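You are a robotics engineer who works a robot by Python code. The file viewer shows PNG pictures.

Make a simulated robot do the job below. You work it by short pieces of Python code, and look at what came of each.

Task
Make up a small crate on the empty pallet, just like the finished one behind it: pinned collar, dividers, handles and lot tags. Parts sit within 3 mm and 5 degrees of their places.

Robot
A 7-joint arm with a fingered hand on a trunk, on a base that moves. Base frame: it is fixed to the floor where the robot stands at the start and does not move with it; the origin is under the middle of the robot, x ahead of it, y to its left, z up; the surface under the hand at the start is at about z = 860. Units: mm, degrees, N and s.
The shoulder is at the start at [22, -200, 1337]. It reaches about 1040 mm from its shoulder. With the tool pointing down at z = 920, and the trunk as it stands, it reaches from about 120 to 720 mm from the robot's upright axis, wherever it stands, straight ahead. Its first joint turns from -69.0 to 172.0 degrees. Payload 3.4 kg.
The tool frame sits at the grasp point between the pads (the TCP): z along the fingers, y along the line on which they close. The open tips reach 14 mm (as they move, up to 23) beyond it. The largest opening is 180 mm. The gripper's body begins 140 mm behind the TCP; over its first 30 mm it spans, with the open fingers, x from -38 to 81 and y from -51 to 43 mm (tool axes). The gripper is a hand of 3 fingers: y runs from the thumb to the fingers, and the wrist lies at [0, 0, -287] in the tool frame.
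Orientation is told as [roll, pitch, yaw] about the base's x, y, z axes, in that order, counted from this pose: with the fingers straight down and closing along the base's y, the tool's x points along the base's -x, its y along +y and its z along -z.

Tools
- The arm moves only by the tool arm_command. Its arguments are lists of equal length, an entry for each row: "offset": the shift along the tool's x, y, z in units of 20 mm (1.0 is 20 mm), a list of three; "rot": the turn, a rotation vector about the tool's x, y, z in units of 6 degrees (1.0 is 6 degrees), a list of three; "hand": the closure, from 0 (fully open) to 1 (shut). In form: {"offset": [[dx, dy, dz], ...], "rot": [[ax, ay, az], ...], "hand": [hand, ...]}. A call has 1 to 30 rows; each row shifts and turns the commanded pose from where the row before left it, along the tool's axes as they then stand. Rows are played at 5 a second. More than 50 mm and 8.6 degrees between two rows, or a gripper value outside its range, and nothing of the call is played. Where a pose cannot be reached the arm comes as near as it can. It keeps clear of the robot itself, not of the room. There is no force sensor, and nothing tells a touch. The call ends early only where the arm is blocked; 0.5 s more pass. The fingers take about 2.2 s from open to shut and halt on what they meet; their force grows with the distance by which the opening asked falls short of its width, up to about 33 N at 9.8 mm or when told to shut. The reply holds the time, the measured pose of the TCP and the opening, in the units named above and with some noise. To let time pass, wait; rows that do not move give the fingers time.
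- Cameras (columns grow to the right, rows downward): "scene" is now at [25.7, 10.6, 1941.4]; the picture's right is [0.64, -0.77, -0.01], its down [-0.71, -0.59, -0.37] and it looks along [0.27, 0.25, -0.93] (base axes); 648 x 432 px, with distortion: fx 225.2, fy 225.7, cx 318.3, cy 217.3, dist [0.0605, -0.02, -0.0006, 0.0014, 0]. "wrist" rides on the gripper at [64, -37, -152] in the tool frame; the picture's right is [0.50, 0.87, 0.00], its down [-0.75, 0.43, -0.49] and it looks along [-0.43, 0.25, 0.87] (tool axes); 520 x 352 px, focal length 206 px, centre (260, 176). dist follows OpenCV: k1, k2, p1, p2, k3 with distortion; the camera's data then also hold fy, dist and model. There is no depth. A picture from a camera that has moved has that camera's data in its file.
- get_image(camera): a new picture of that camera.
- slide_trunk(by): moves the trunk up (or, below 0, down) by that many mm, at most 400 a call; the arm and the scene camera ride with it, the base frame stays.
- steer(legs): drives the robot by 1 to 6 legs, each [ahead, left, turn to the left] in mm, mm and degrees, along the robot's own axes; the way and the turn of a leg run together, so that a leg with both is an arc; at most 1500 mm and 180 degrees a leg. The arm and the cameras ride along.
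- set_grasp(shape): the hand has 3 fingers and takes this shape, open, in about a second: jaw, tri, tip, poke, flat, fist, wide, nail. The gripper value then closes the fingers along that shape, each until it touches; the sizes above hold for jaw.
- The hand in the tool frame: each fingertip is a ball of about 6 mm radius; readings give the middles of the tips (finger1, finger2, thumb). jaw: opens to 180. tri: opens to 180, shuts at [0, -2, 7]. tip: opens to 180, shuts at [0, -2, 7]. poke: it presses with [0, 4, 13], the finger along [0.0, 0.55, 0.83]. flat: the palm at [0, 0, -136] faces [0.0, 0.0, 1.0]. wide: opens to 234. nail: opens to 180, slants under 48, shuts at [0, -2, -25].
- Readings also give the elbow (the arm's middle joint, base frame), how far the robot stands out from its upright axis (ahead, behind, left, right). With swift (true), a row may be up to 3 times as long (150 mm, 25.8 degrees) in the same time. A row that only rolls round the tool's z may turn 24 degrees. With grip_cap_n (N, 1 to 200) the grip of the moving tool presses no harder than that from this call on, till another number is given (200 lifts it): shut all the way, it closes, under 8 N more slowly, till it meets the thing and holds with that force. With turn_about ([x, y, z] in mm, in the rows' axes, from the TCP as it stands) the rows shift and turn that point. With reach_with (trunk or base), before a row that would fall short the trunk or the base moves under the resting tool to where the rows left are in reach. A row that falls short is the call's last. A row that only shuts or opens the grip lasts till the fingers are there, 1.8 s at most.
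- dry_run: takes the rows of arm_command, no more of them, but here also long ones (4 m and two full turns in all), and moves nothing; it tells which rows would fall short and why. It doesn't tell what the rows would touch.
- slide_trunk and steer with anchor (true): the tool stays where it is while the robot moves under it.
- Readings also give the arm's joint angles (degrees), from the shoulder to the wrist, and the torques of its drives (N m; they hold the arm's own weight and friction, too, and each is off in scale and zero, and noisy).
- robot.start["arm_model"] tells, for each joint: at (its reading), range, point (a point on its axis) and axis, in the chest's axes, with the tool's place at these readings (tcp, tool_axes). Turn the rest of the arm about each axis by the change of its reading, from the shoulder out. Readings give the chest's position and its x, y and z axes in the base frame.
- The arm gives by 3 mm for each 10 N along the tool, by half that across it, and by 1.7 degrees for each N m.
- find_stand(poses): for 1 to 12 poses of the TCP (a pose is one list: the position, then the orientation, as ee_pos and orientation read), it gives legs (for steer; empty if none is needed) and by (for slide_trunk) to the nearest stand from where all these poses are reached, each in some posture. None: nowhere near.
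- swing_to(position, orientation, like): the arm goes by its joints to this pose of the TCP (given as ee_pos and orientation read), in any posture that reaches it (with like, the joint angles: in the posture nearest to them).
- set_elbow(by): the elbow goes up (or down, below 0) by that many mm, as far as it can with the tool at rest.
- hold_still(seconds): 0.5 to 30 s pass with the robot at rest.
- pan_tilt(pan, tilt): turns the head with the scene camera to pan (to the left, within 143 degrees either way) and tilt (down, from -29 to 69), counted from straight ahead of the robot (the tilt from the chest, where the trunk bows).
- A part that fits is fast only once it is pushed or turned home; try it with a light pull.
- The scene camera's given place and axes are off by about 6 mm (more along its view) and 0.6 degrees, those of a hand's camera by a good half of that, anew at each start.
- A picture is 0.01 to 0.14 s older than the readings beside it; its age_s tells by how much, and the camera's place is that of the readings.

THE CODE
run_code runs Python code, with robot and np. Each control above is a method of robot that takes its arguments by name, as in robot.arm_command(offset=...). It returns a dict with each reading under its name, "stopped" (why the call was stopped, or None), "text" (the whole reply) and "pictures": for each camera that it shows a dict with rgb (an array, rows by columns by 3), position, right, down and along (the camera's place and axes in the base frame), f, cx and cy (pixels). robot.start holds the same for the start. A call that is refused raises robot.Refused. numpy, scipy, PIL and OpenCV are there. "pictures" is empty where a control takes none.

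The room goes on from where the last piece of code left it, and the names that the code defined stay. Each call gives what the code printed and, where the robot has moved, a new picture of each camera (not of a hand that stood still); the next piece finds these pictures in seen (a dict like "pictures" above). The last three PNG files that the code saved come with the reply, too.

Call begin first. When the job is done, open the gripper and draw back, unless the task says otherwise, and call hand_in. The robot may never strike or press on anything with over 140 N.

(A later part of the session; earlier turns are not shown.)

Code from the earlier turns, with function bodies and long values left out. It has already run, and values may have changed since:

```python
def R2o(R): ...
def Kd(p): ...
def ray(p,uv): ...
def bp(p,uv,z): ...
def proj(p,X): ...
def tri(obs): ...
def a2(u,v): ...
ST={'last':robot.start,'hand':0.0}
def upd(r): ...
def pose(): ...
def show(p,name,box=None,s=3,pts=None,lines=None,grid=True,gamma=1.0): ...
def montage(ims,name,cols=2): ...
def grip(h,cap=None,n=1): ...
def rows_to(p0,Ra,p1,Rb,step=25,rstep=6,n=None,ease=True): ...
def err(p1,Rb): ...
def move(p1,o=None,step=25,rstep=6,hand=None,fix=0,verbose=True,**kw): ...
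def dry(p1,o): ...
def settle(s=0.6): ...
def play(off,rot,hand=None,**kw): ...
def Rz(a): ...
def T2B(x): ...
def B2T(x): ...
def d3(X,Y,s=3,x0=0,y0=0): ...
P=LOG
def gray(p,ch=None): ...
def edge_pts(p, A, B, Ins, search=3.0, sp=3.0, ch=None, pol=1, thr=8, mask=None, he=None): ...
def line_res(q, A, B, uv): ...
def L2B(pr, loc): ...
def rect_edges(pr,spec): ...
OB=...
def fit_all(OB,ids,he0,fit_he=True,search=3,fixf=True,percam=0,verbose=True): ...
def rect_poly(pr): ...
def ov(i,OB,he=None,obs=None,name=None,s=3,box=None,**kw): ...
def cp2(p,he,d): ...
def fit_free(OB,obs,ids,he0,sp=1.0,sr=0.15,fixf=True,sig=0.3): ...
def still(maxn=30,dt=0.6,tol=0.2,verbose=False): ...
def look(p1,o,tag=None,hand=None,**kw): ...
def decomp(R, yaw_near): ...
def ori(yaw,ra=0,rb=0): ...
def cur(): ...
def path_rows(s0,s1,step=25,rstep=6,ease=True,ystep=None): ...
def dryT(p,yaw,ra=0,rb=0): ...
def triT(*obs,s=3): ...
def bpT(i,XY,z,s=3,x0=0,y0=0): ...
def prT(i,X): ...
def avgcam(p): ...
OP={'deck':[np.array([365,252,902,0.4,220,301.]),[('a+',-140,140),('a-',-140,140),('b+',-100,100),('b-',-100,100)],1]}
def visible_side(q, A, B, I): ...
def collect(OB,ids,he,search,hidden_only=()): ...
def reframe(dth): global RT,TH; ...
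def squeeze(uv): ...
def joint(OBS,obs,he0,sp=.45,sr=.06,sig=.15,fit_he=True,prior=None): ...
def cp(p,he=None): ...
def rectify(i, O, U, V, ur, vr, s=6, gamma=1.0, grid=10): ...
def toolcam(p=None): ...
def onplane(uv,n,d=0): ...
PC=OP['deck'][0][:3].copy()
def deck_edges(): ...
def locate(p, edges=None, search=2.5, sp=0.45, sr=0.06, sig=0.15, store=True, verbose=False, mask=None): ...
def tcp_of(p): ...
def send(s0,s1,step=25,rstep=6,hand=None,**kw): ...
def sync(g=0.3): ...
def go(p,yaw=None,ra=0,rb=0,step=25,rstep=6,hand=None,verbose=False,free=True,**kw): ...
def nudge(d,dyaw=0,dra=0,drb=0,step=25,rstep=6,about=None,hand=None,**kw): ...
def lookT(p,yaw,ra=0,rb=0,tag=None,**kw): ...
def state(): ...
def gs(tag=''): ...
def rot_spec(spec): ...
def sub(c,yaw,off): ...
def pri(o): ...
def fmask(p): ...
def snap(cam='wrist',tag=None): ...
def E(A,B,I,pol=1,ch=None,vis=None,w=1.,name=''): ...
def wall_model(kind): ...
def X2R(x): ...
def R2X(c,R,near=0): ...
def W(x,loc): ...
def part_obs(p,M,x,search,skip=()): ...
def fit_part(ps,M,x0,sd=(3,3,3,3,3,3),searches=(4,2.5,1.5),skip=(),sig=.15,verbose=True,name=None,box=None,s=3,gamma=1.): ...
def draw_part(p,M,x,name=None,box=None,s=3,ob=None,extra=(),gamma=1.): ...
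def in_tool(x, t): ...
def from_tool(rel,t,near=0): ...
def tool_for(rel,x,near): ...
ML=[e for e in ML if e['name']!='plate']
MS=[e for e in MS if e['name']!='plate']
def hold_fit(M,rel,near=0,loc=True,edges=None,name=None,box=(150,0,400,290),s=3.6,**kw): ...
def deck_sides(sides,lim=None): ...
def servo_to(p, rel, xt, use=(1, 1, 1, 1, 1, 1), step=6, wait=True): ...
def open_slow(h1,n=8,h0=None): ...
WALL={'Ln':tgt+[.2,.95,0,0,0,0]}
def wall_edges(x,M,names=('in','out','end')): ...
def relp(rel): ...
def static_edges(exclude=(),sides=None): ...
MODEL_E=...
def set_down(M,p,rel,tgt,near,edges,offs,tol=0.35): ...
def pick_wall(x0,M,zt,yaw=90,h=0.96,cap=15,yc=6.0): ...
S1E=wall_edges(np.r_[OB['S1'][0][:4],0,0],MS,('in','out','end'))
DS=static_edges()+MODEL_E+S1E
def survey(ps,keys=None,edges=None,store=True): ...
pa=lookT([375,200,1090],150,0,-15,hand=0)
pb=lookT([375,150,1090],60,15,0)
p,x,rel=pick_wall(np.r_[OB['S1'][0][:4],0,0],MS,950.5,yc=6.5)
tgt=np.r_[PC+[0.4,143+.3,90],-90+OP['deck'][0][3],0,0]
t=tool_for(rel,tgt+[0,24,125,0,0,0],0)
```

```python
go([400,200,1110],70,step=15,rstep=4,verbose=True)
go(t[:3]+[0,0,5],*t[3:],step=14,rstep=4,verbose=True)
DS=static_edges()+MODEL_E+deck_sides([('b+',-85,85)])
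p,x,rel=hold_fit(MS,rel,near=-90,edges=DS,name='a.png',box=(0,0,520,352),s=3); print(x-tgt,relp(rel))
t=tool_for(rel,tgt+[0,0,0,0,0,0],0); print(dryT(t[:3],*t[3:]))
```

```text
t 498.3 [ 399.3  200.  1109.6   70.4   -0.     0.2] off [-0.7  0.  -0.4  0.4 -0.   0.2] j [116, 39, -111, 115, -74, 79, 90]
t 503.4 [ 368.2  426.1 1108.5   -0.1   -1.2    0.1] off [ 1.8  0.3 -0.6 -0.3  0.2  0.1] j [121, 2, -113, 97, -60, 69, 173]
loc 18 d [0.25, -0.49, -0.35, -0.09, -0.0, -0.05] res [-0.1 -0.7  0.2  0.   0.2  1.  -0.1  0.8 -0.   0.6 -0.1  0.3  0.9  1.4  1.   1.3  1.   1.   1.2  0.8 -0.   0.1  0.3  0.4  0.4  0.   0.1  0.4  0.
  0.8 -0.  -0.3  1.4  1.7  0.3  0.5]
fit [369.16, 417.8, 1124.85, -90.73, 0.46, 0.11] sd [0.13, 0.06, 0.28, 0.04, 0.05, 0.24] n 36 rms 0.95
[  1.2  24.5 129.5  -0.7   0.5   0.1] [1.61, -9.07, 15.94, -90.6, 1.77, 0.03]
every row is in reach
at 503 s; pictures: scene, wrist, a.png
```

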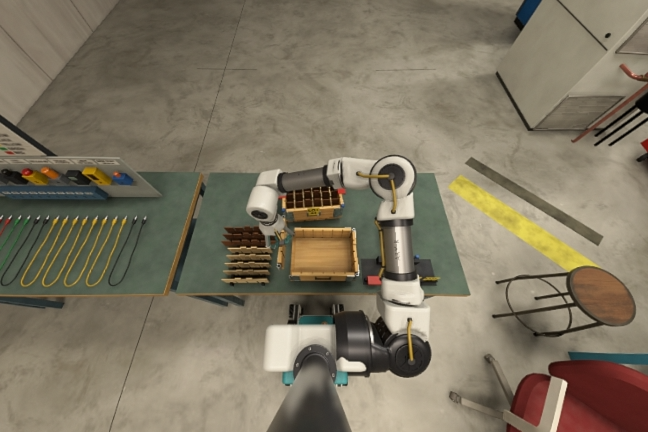

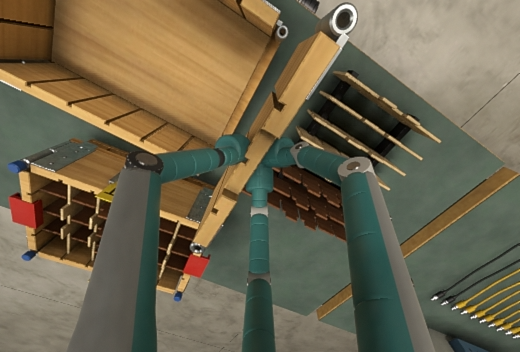

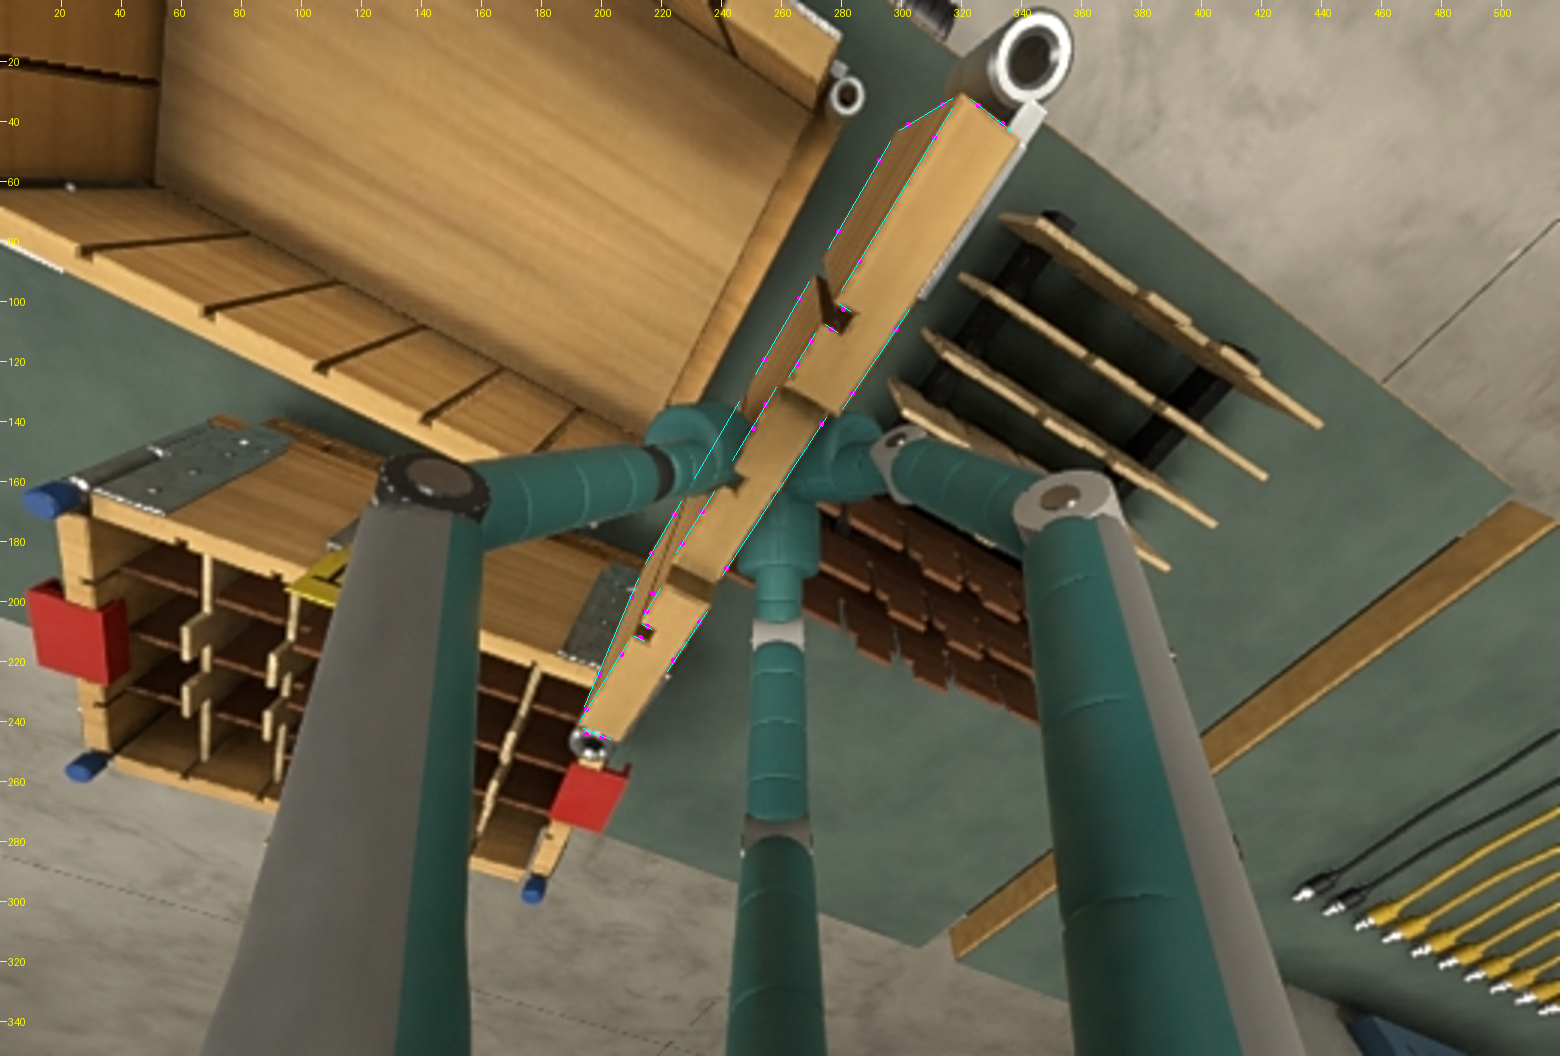

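```python
print(servo_to(p,rel,tgt+[0,22,60,0,0,0],step=10))
p,x,rel=hold_fit(MS,rel,near=-90,edges=DS); print(x-tgt,relp(rel),ST['last']['joint angles'])
print(servo_to(p,rel,tgt+[0,22,5,0,0,0],step=8))
p,x,rel=hold_fit(MS,rel,near=-90,edges=DS,name='a.png',box=(0,0,520,352),s=3); print(x-tgt,relp(rel),ST['last']['joint angles'])
```

```text
[ -1.3  -2.6 -69.6   0.7  -0.5  -0.1]
loc 12 d [0.76, 0.4, -0.47, 0.01, -0.04, 0.03] res [-0.2 -0.3 -0.2  0.2  0.5  0.5  0.5  0.3  2.   2.1  1.7  1.8  0.2  0.5  1.8  2.6  1.   0.2  0.3  0.3  0.4  0.2  0.3  0.1]
fit [367.31, 416.39, 1055.55, -90.15, 0.04, -0.17] sd [0.13, 0.06, 0.29, 0.04, 0.05, 0.25] n 37 rms 0.85
[-0.7 23.  60.2 -0.1  0.  -0.2] [1.64, -9.09, 15.96, -90.6, 1.78, 0.07] [119.5, -2.4, -121.0, 98.3, -61.4, 59.6, 173.7]
[  0.6  -1.1 -55.2   0.1  -0.    0.2]
loc 5 d [0.62, -0.68, 0.49, -0.05, -0.04, -0.0] res [ 0.5  0.1 -0.   0.   0.5 -0.4  0.  -0.3 -0.2 -0.4]
fit [368.26, 414.74, 1000.62, -89.74, 0.02, -0.05] sd [0.13, 0.06, 0.28, 0.04, 0.06, 0.24] n 37 rms 0.88
[ 0.3 21.4  5.3  0.3  0.  -0. ] [1.61, -9.09, 15.87, -90.64, 1.81, 0.04] [117.0, -6.0, -127.4, 97.5, -62.4, 52.4, 173.4]
at 510 s; pictures: scene, wrist, a.png
```

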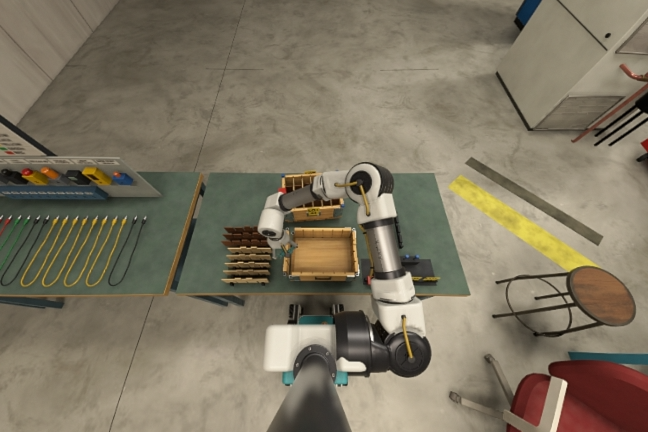

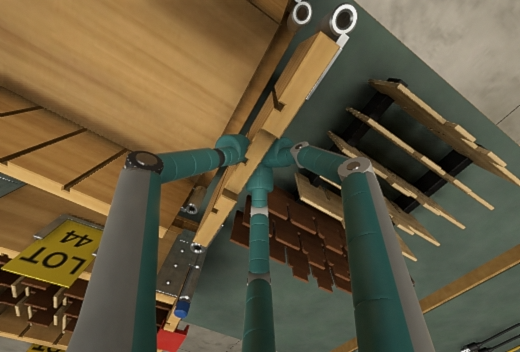

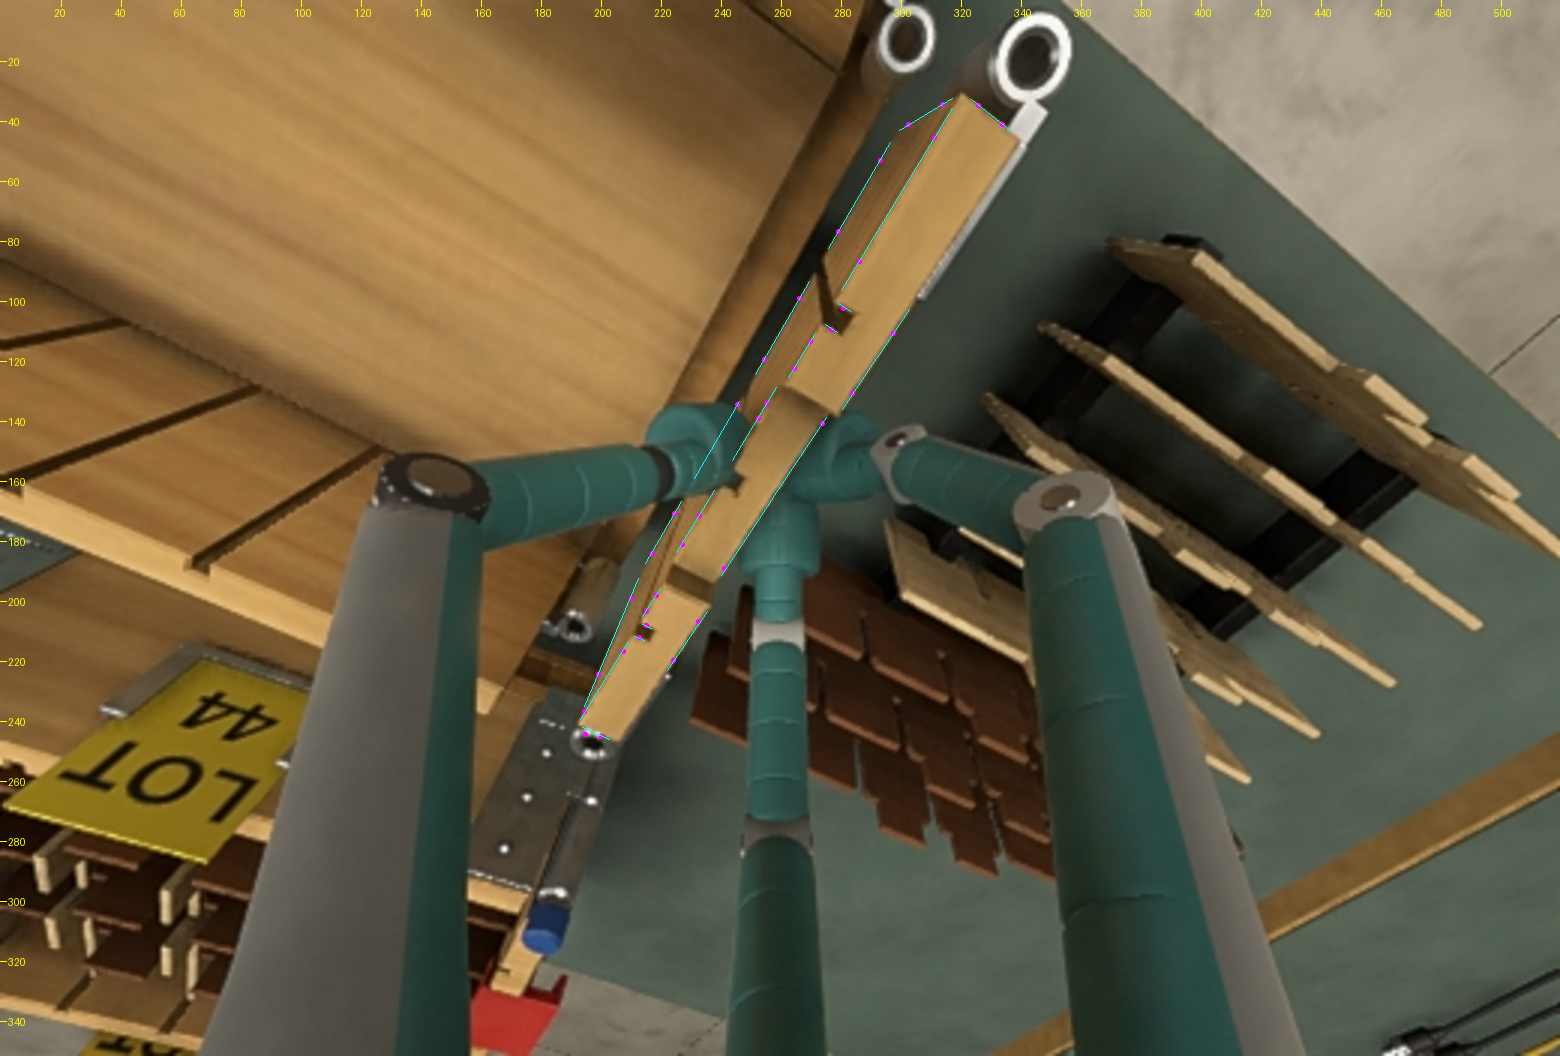

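```python
for z in (948,949.4,951):
    print(z,bpT(p['id'],(905,37),z)-PC,bpT(p['id'],(575,626),z)-PC)
print('upper',bpT(p['id'],(1033,57),x[2]-2)-x[:3],bpT(p['id'],(592,744),x[2]-2)-x[:3])
DS=static_edges()+MODEL_E
p,x,rel=set_down(MS,p,rel,tgt,-90,DS,[(0,10,4),(0,2,3.5),(0,0,2.5)])
draw_part(p,MS,x,'a.png',box=(150,0,400,290),s=3.8,gamma=.7);
```

```text
948 [-104.3  144.9   42.6] [105.6 144.1  42.6]
949.4 [-104.   144.8   44. ] [104.3 144.   44. ]
951 [-103.6  144.8   45.6] [102.9 144.   45.6]
upper [-103.5    0.1   -2. ] [100.3   0.9  -2. ]
loc 8 d [0.49, -0.06, -0.28, -0.01, 0.05, 0.01] res [-0.   0.3  0.5  0.2  0.5  0.5  2.1  2.1  2.3  2.2  0.6  0.5  0.5 -0.3 -0.   0.4]
fit [368.21, 403.36, 998.38, -90.12, -0.13, -0.08] sd [0.13, 0.06, 0.27, 0.05, 0.1, 0.25] n 26 rms 0.98
   -> [0.24, 10.01, 3.03, -0.06, -0.13, -0.08] [1.58, -9.06, 15.87, -90.63, 1.8, -0.06]
loc 9 d [1.57, -0.01, 0.19, -0.01, 0.07, 0.02] res [ 0.8  0.6  1.   0.9  0.6  0.8  2.4  2.5  1.1 -2.6  2.4  2.4  0.9  1.   0.5 -0.  -0.4  0.2]
fit [367.07, 395.31, 999.69, -90.12, -0.15, -0.08] sd [0.13, 0.06, 0.27, 0.05, 0.1, 0.26] n 26 rms 0.96
   -> [-0.9, 1.96, 4.33, -0.07, -0.15, -0.08] [1.55, -9.04, 15.81, -90.62, 1.79, -0.11]
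loc 9 d [0.47, -0.09, 0.29, -0.03, 0.06, 0.02] res [ 0.2  0.1  0.6  0.3  0.7  0.5  0.5  0.5  2.3  2.4  0.8 -2.3  2.5  2.5  0.6  0.6 -0.1  0.5]
fit [368.64, 392.25, 997.18, -90.15, -0.12, -0.05] sd [0.13, 0.06, 0.27, 0.05, 0.1, 0.24] n 26 rms 0.94
   -> [0.67, -1.1, 1.83, -0.1, -0.12, -0.05] [1.57, -9.08, 15.81, -90.64, 1.78, -0.06]
at 514 s; pictures: scene, wrist, a.png
```

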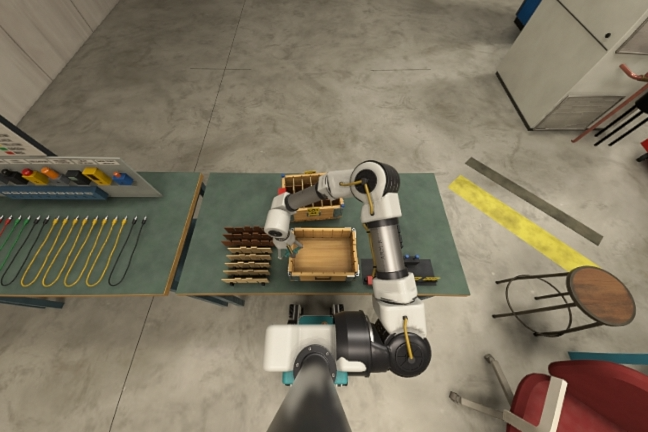

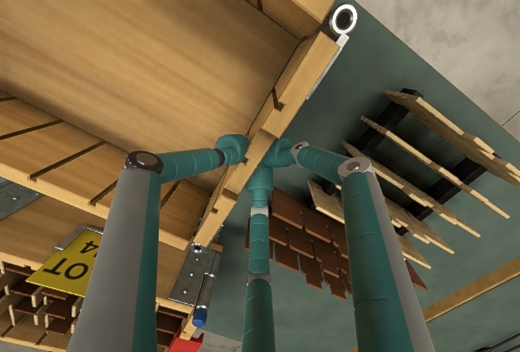

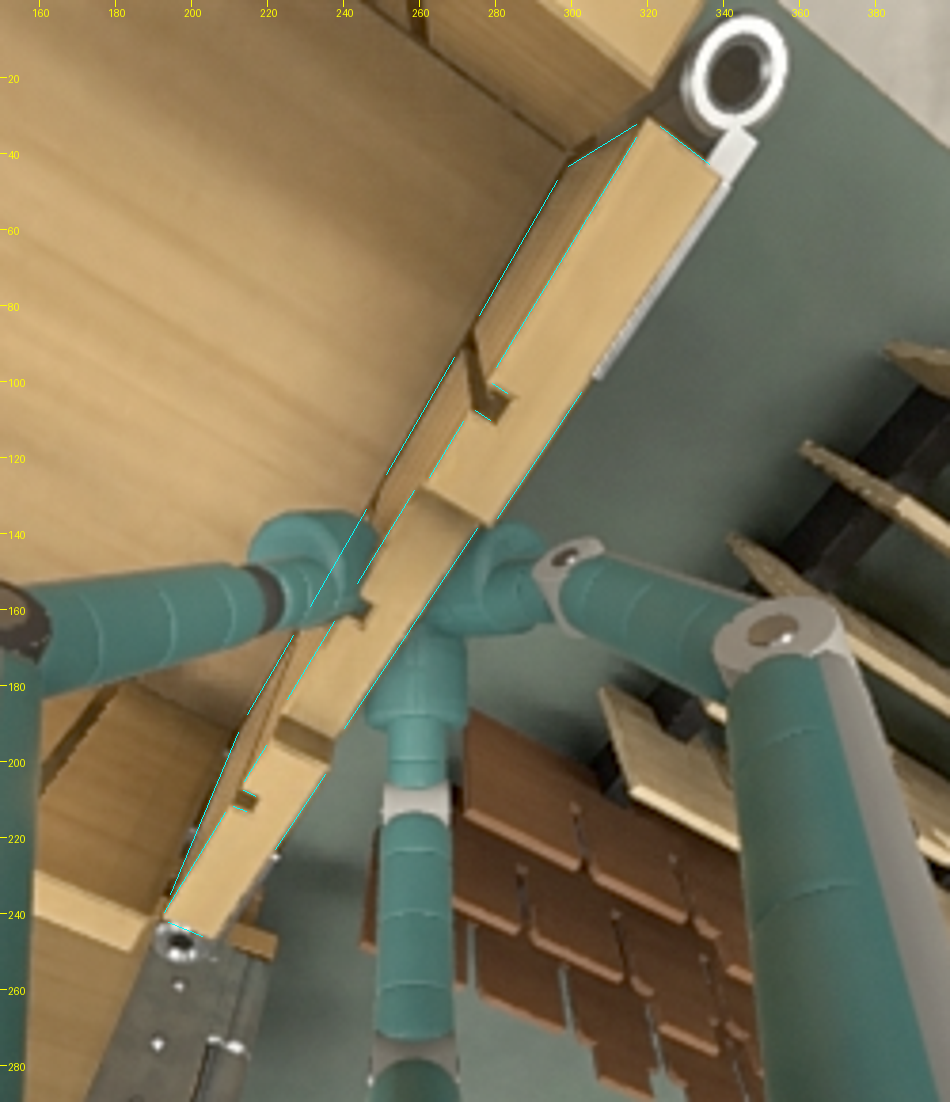

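```python
WALL['Lf']=np.r_[PC+[103.65,0,90],179.9,0,0]; WALL['Ln']=np.r_[PC+[-103.0,.95,90],0.05,0,0]; WALL['Sr']=np.r_[PC+[0.2,-142.9,90],89.85,0,0]
DS=static_edges()+MODEL_E
tgt=np.r_[PC+[0.2,143.7,90],-90.1,0,0]
locate(p,DS,verbose=True); print(from_tool(rel,tcp_of(p),-90)-tgt)
p,x,rel=set_down(MS,p,rel,tgt,-90,DS,[(0,0,1.5)])
if np.abs((x-tgt)[:2]).max()>.5: p,x,rel=set_down(MS,p,rel,tgt,-90,DS,[(0,0,1)])
p,x,rel=set_down(MS,p,rel,tgt,-90,DS,[(0,0,-.3)])
open_slow(0.78); settle(.5); gs()
p=snap(); locate(p,DS); x=fit_part(p,MS,tgt,skip=('ibot','iend'),sd=(3,3,.05,3,.02,.05)); print(x-tgt)
WALL['Sl']=x
nudge([0,0,60],step=10); still(dt=.5); sync()
go([368,330,1080],60)
SV=[lookT([375,250,1090],150,0,-15,hand=0)]
show(SV[0],'a.png');
```

```text
loc 9 d [-0.62, -0.17, 1.0, -0.03, 0.1, 0.02] res [ 0.5  0.5  1.1  0.8  0.7  0.3  0.2  0.1  2.3  2.3  0.7 -2.3  2.4  2.5  0.   0.  -0.3  0.2]
[-0.3 -1.4  2.5 -0.1 -0.1 -0. ]
loc 10 d [-0.32, -0.14, 0.47, -0.03, -0.0, 0.01] res [0.3 0.2 0.6 0.6 0.2 0.3 0.4 0.1 0.  0.2 2.2 2.2 2.4 2.4 0.  0.1 0.7 2.5 0.3 0.9]
fit [367.7, 395.25, 997.3, -90.11, -0.13, -0.02] sd [0.13, 0.06, 0.27, 0.05, 0.1, 0.25] n 26 rms 1.04
   -> [-0.07, 1.5, 1.94, -0.01, -0.13, -0.02] [1.55, -9.03, 15.8, -90.62, 1.77, -0.09]
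loc 9 d [-0.4, -0.13, 0.78, -0.02, 0.01, 0.0] res [ 0.2  0.4  1.   1.1  0.5  0.1 -0.1 -0.   2.3  2.2  0.8 -2.3  2.3  2.3 -0.1  0.1  0.3  0.4]
fit [367.81, 392.43, 996.31, -90.1, -0.18, -0.13] sd [0.13, 0.06, 0.27, 0.05, 0.1, 0.25] n 26 rms 0.94
   -> [0.04, -1.32, 0.95, -0.0, -0.18, -0.13] [1.52, -9.05, 15.88, -90.62, 1.77, -0.18]
loc 10 d [-0.41, -0.15, -0.1, 0.01, 0.09, -0.02] res [ 0.2  0.2  1.   0.9  0.4  0.2  0.4 -0.1 -0.1 -0.1  2.2  2.2 -3.1 -3.5  2.3  2.4  0.4  0.3  0.4 -0.1]
fit [367.92, 394.51, 996.27, -90.15, -0.26, -0.05] sd [0.13, 0.06, 0.27, 0.06, 0.1, 0.26] n 26 rms 1.09
   -> [0.15, 0.77, 0.91, -0.05, -0.26, -0.05] [1.34, -8.81, 16.02, -90.72, 1.74, -0.59]
 w 38.2 tips [[22.2, 12.8, 7.2], [-23.2, 13.1, 6.7], [0.0, -26.2, 8.4]]
fit [367.94, 396.9, 995.37, -90.22, -0.0, -0.0] sd [0.07, 0.05, 0.05, 0.05, 0.02, 0.05] n 25 rms 1.11
[ 0.2  3.2  0.  -0.1 -0.  -0. ]
145 None t 534.6 [ 374.4  250.3 1089.   149.8   -0.1  -14.9] j [123, 27, -115, 127, -86, 68, 36]
at 535 s; pictures: scene, wrist, a.png
```

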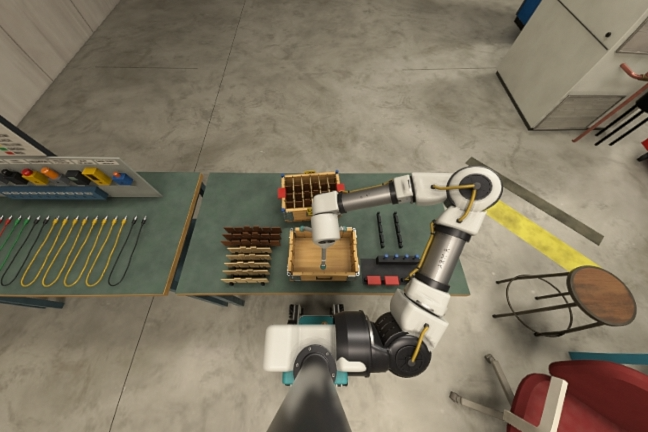

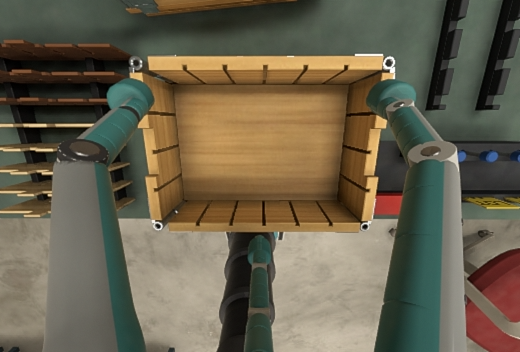

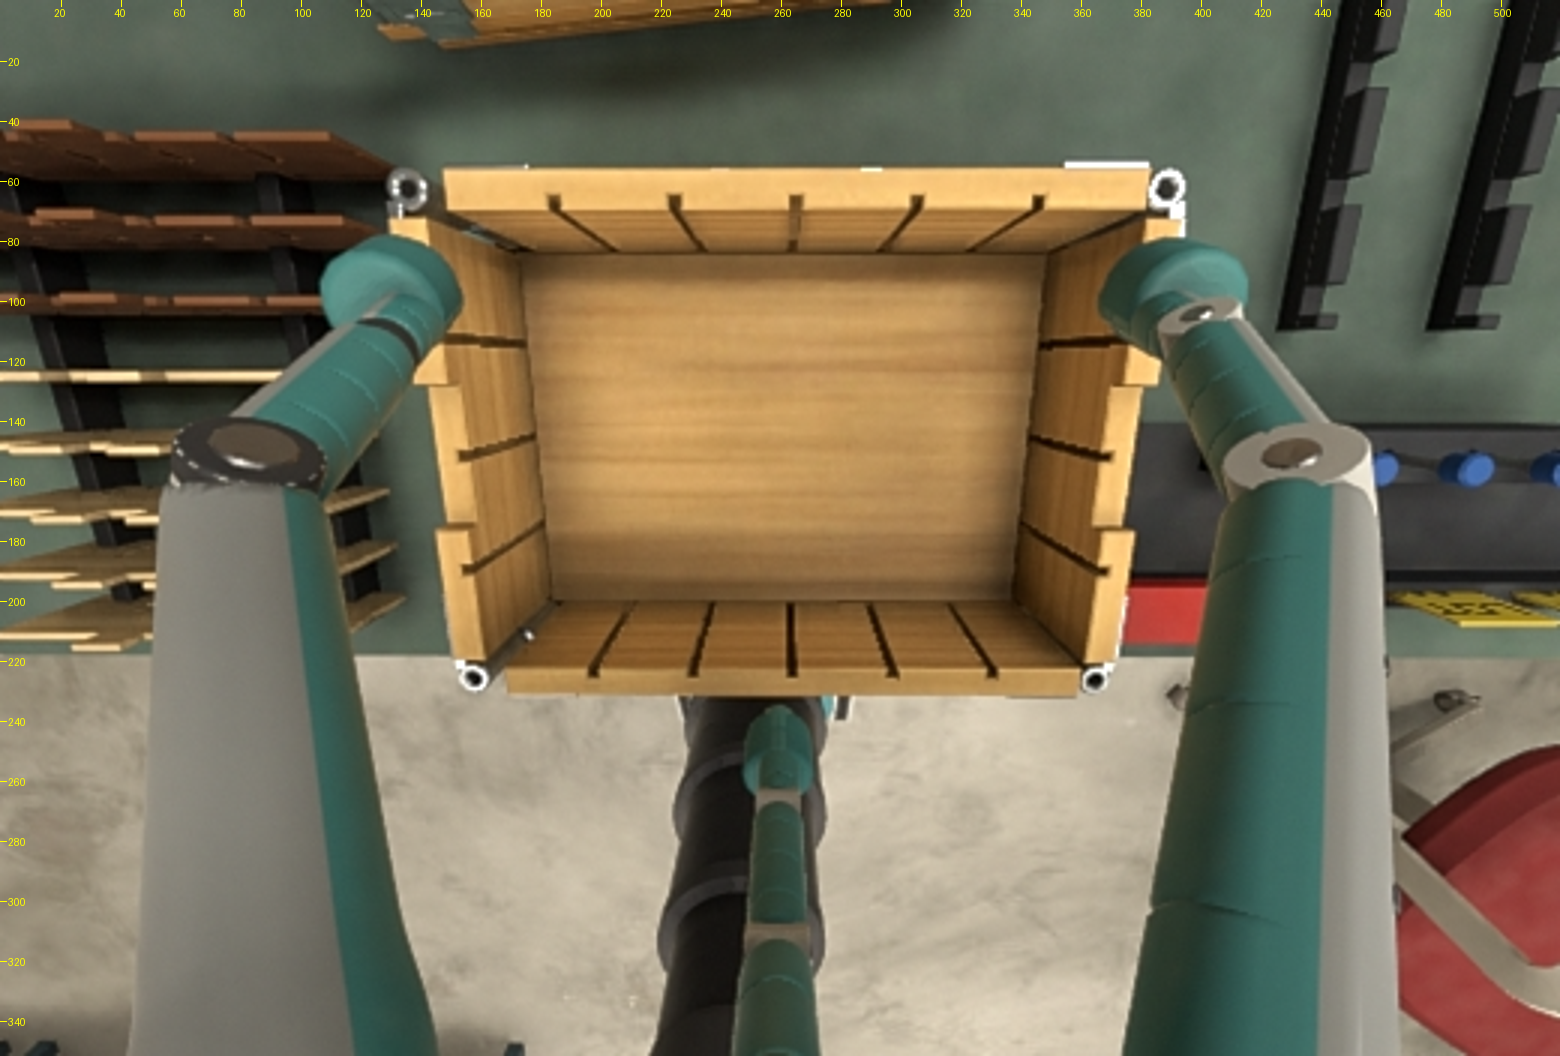

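```python
q=SV[0]; q.pop('d',None)
for k,d in (('Ln',[0,-5.5,0,0,0,0]),('Lf',[0,-5.5,0,0,0,0]),('Sr',[0,-2,0,0,0,0]),('Sl',[0,-3,0,0,0,0])):
    xs=fit_part(q,ML if k[0]=='L' else MS,WALL[k]+d,skip=('obot','ibot','iend'),sd=(3,3,.05,3,.02,.02),verbose=False); print(k,(xs-np.r_[PC,0,0,0]).round(2).tolist()[:4])
idl=[i for i in range(136,146)]
montage([rectify(i,PC+[0,0,90],[0,-1,0],[1,0,0],(-165,-75),(60,130),s=4.2,gamma=.7) for i in idl],'a.png',4)
montage([rectify(i,PC+[0,0,6],[0,-1,0],[1,0,0],(-170,170),(-125,125),s=2.2,gamma=.8,grid=20) for i in (114,128,145,30)],'b.png',2)
```

```text
Ln [-102.52, -6.56, 90.0, 0.06]
Lf [103.78, -5.27, 90.0, 180.06]
Sr [0.8, -145.83, 90.0, 90.09]
Sl [1.12, 143.37, 90.01, -90.02]
at 535 s; pictures: a.png, b.png
```

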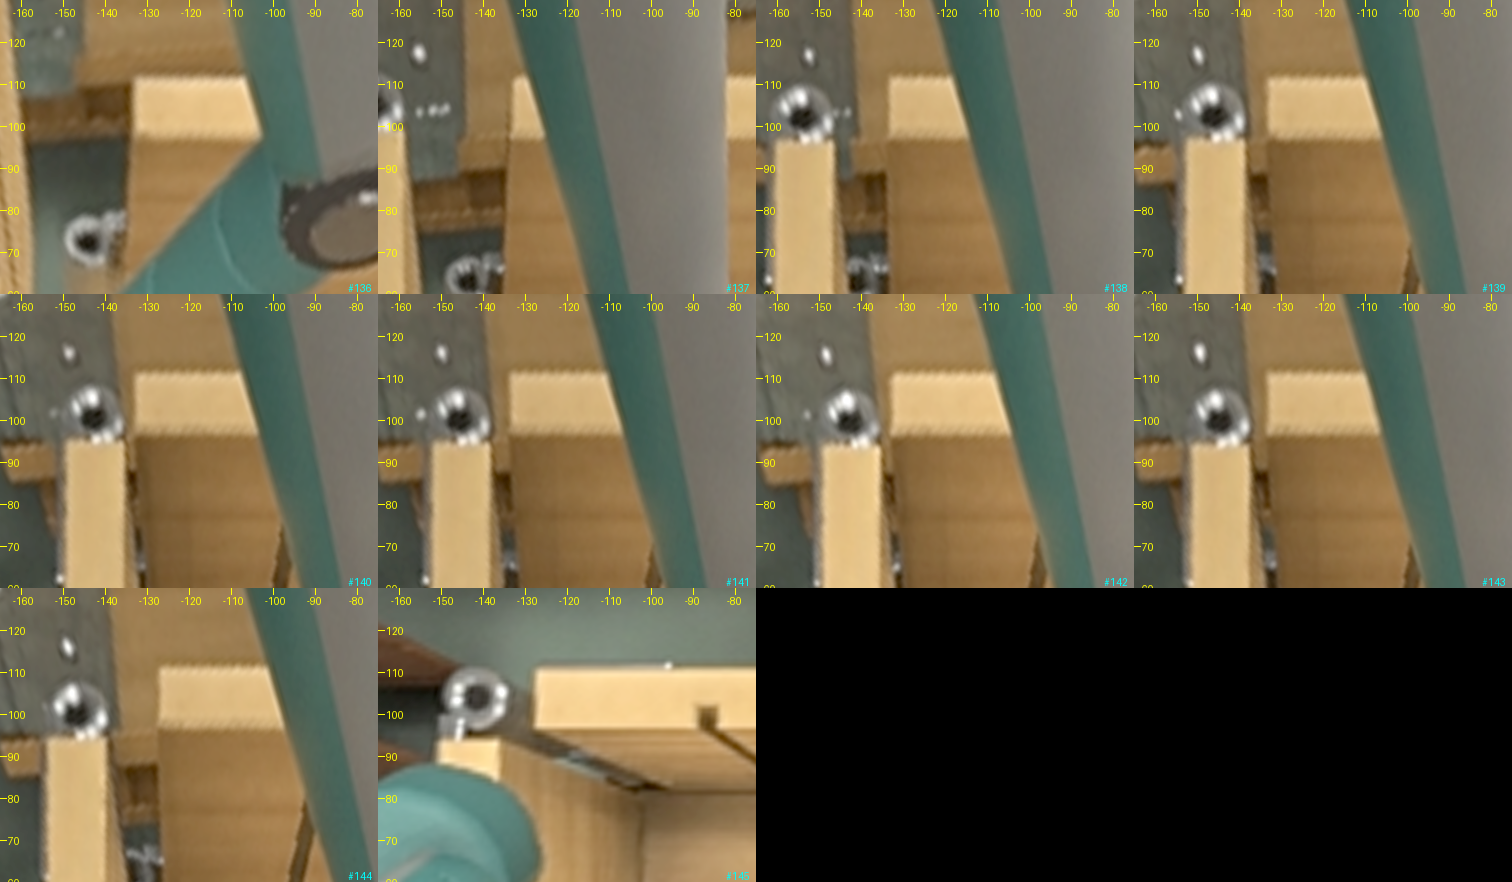

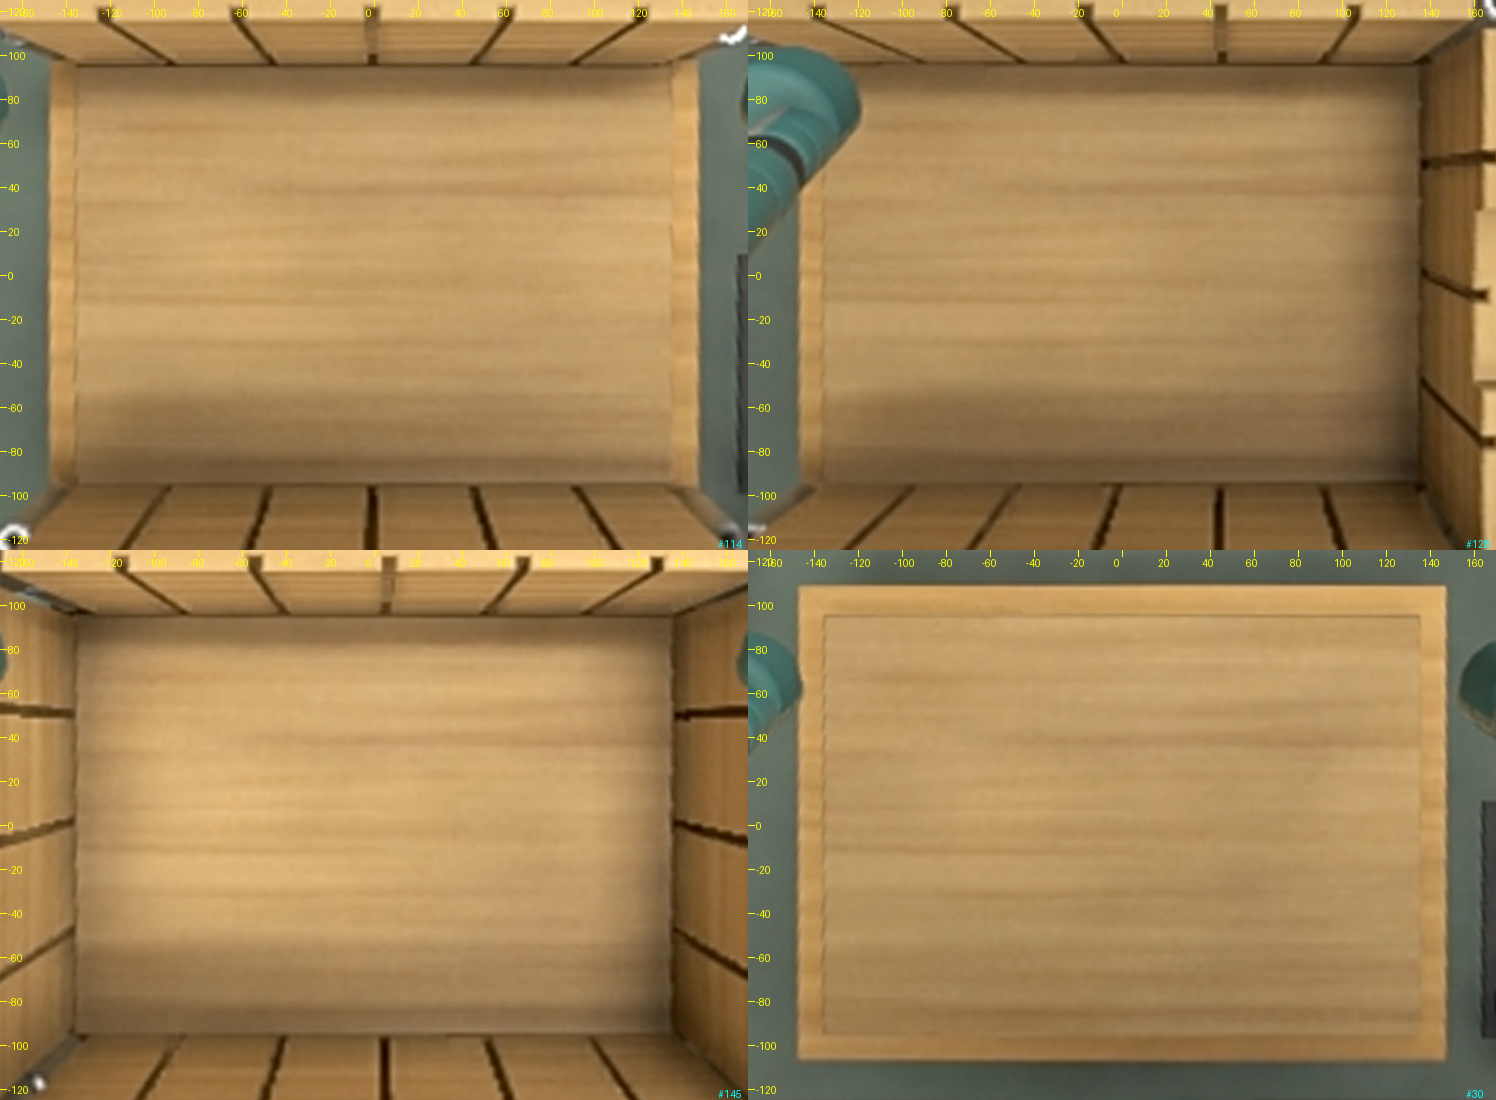

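```python
for i in range(139,145):
    r=P[i]['read']; print(i,r['t'],B2T(r['ee_pos']),r['orientation'],r['joint angles'],r['chest position'],r['robot x, y, heading'],r['fingertips'])
montage([show(P[i],None,box=(170,0,380,280),s=3.7,gamma=.8) for i in (143,144)],'a.png')
```

```text
139 513.0 [363.9 403.8 983.4] [-1.9, -0.1, 6.7] [118.5, -4.6, -129.4, 100.1, -61.8, 50.5, 173.2] [-25.9, 279.1, 1333.3] [-26.5, 280.2, 6.1] [[4.9, 3.2, 5.9], [-5.2, 2.8, 6.0], [-0.1, -14.0, 7.1]]
140 514.4 [366.7 400.  981.6] [-1.9, -0.1, 6.7] [118.3, -4.3, -129.7, 100.3, -62.1, 50.2, 173.1] [-25.9, 279.0, 1333.3] [-26.5, 280.2, 6.1] [[4.9, 3.2, 5.9], [-5.2, 2.8, 6.0], [-0.1, -14.0, 7.1]]
141 515.5 [366.9 403.9 980.5] [-1.9, 0.1, 6.7] [118.2, -4.6, -129.7, 99.9, -62.0, 50.3, 173.1] [-25.9, 279.0, 1333.3] [-26.5, 280.2, 6.1] [[4.9, 3.2, 5.9], [-5.2, 2.8, 6.0], [-0.1, -14.0, 7.1]]
142 517.0 [366.5 400.4 979. ] [-1.9, 0.1, 6.7] [118.2, -4.5, -129.8, 100.1, -62.2, 50.1, 173.1] [-25.9, 279.0, 1333.3] [-26.5, 280.2, 6.1] [[4.9, 3.2, 5.9], [-5.2, 2.8, 6.0], [-0.1, -14.0, 7.1]]
143 519.1 [367.2 401.4 980.8] [-2.0, 0.4, 6.8] [117.7, -4.5, -129.7, 99.4, -61.6, 50.7, 172.4] [-25.1, 278.7, 1334.2] [-26.5, 280.2, 6.1] [[3.8, 2.6, 6.3], [-4.8, 3.4, 4.9], [0.1, -13.6, 6.3]]
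144 522.3 [366.6 403.4 977.6] [-1.9, 0.6, 6.7] [117.6, -4.5, -129.8, 99.4, -61.7, 50.5, 172.4] [-25.1, 279.1, 1334.2] [-26.5, 280.2, 6.1] [[22.2, 12.8, 7.2], [-23.2, 13.1, 6.7], [0.0, -26.2, 8.4]]
at 535 s; pictures: a.png
```

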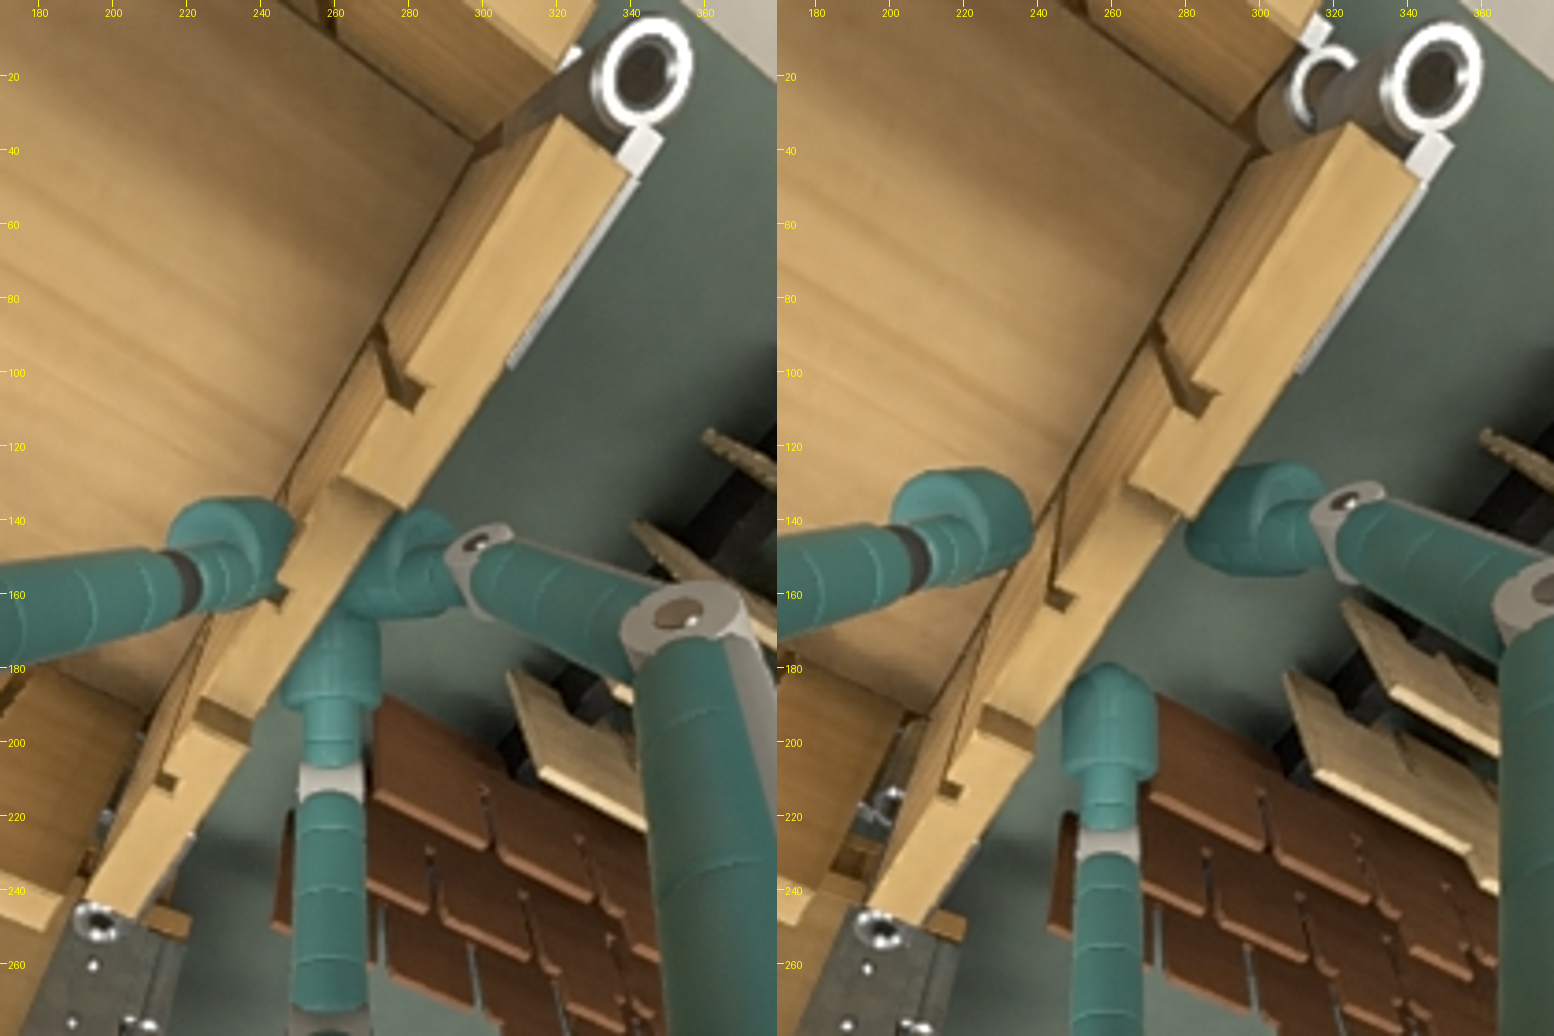

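```python
WALL['Lf']=np.r_[PC+[103.6,-5.3,90],180,0,0]; WALL['Ln']=np.r_[PC+[-102.8,-6.5,90],0.05,0,0]; WALL['Sr']=np.r_[PC+[0.6,-145.8,90],90,0,0]; WALL['Sl']=np.r_[PC+[0.9,143.3,90],-90,0,0]
STAND=dict(skip=('obot','ibot','iend'),sd=(3,3,.05,3,.02,.05),verbose=False)
def slide_L(k,bt):
    sgn=1 if k=='Ln' else -1; yaw=90 if k=='Ln' else 270; x0=WALL[k]
    go([x0[0]-sgn*5,x0[1],1070],yaw,hand=0.76)
    go([x0[0]-sgn*5,x0[1],1015],yaw,step=12)
    p=snap(); x=fit_part(p,ML,x0,**STAND); t=tcp_of(p); print('hover',x[:3]-t[:3],x[:3]-PC)
    nudge([x[0]-sgn*5.4-t[0],x[1]-t[1],988-t[2]],step=7); still(dt=.5)
    p=snap(); x=fit_part(p,ML,x0,**STAND); t=tcp_of(p); print('down',x[:3]-t[:3],x[:3]-PC)
    grip(0.87,cap=4,n=2); grip(0.91,n=2); settle(.5); gs()
    p=snap(); x=fit_part(p,ML,x0,**STAND); t=tcp_of(p); print('held',x[:3]-t[:3],x[:3]-PC)
    for it in range(4):
        e=PC[1]+bt-x[1]
        if abs(e)<.4: break
        nudge([0,e*(.9 if it==0 else .7),0],step=1.5); still(dt=.5)
        p=snap(); x=fit_part(p,ML,x+[0,e*.7,0,0,0,0],**STAND); t=tcp_of(p); print('moved',x[:3]-t[:3],(x-np.r_[PC,0,0,0])[:4])
    grip(0.78,n=2); settle(.5)
    p=snap(); x=fit_part(p,ML,x,**STAND); print('free',(x-np.r_[PC,0,0,0])[:4]); WALL[k]=x
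    nudge([0,0,60],step=10); still(dt=.5); sync()
slide_L('Lf',0.2)
```

```text
hover [ -4.6  -1.  -21. ] [104.2  -4.7  90. ]
down [-5.7  0.7  7.9] [103.2  -5.2  90. ]
 w 15.5 tips [[10.1, 7.2, 5.5], [-9.1, 7.7, 6.9], [0.0, -13.9, 6.7]]
held [-5.8  1.1  7.7] [103.1  -5.   90. ]
moved [-6.   1.   8.2] [104.9  -0.7  90.  179.4]
moved [-5.9  1.   8.6] [105.   -0.3  90.  179.4]
moved [-5.7  0.8  7.5] [104.2   0.7  90.  179.4]
moved [-5.7  0.8  7.5] [104.2   0.7  90.  179.4]
free [106.    2.4  90.  178. ]
at 560 s; pictures: scene, wrist
```

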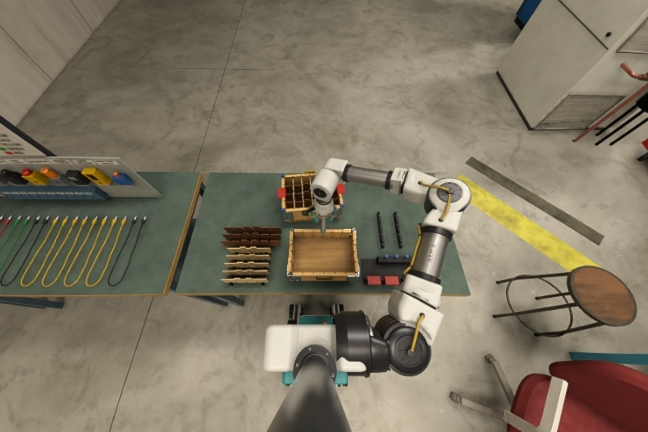

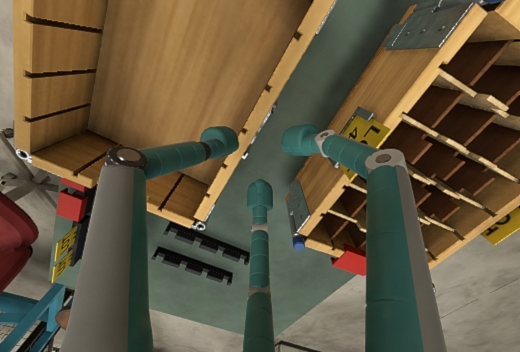

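```python
i1=len(P)-1
montage([draw_part(P[i],ML,WALL['Lf'],None,box=(170,0,380,280),s=3.7,gamma=.8) for i in (i1-1,i1)],'a.png')
q=lookT([375,250,1090],150,0,-15,hand=0)
for k in WALL:
    xs=fit_part(q,ML if k[0]=='L' else MS,WALL[k],**STAND); print(k,(xs-np.r_[PC,0,0,0]).round(2).tolist()[:4])
show(q,'b.png',box=(110,30,410,250),s=5);
```

```text
154 None t 565.2 [ 375.3  249.1 1090.   150.2    0.2  -15.3] j [122, 28, -114, 127, -87, 69, 36]
Ln [-102.52, -8.64, 90.0, 0.1]
Lf [107.93, -0.49, 89.98, 178.17]
Sr [-0.74, -145.55, 90.0, 90.1]
Sl [0.01, 143.28, 90.0, -89.84]
at 565 s; pictures: scene, wrist, a.png, b.png
```

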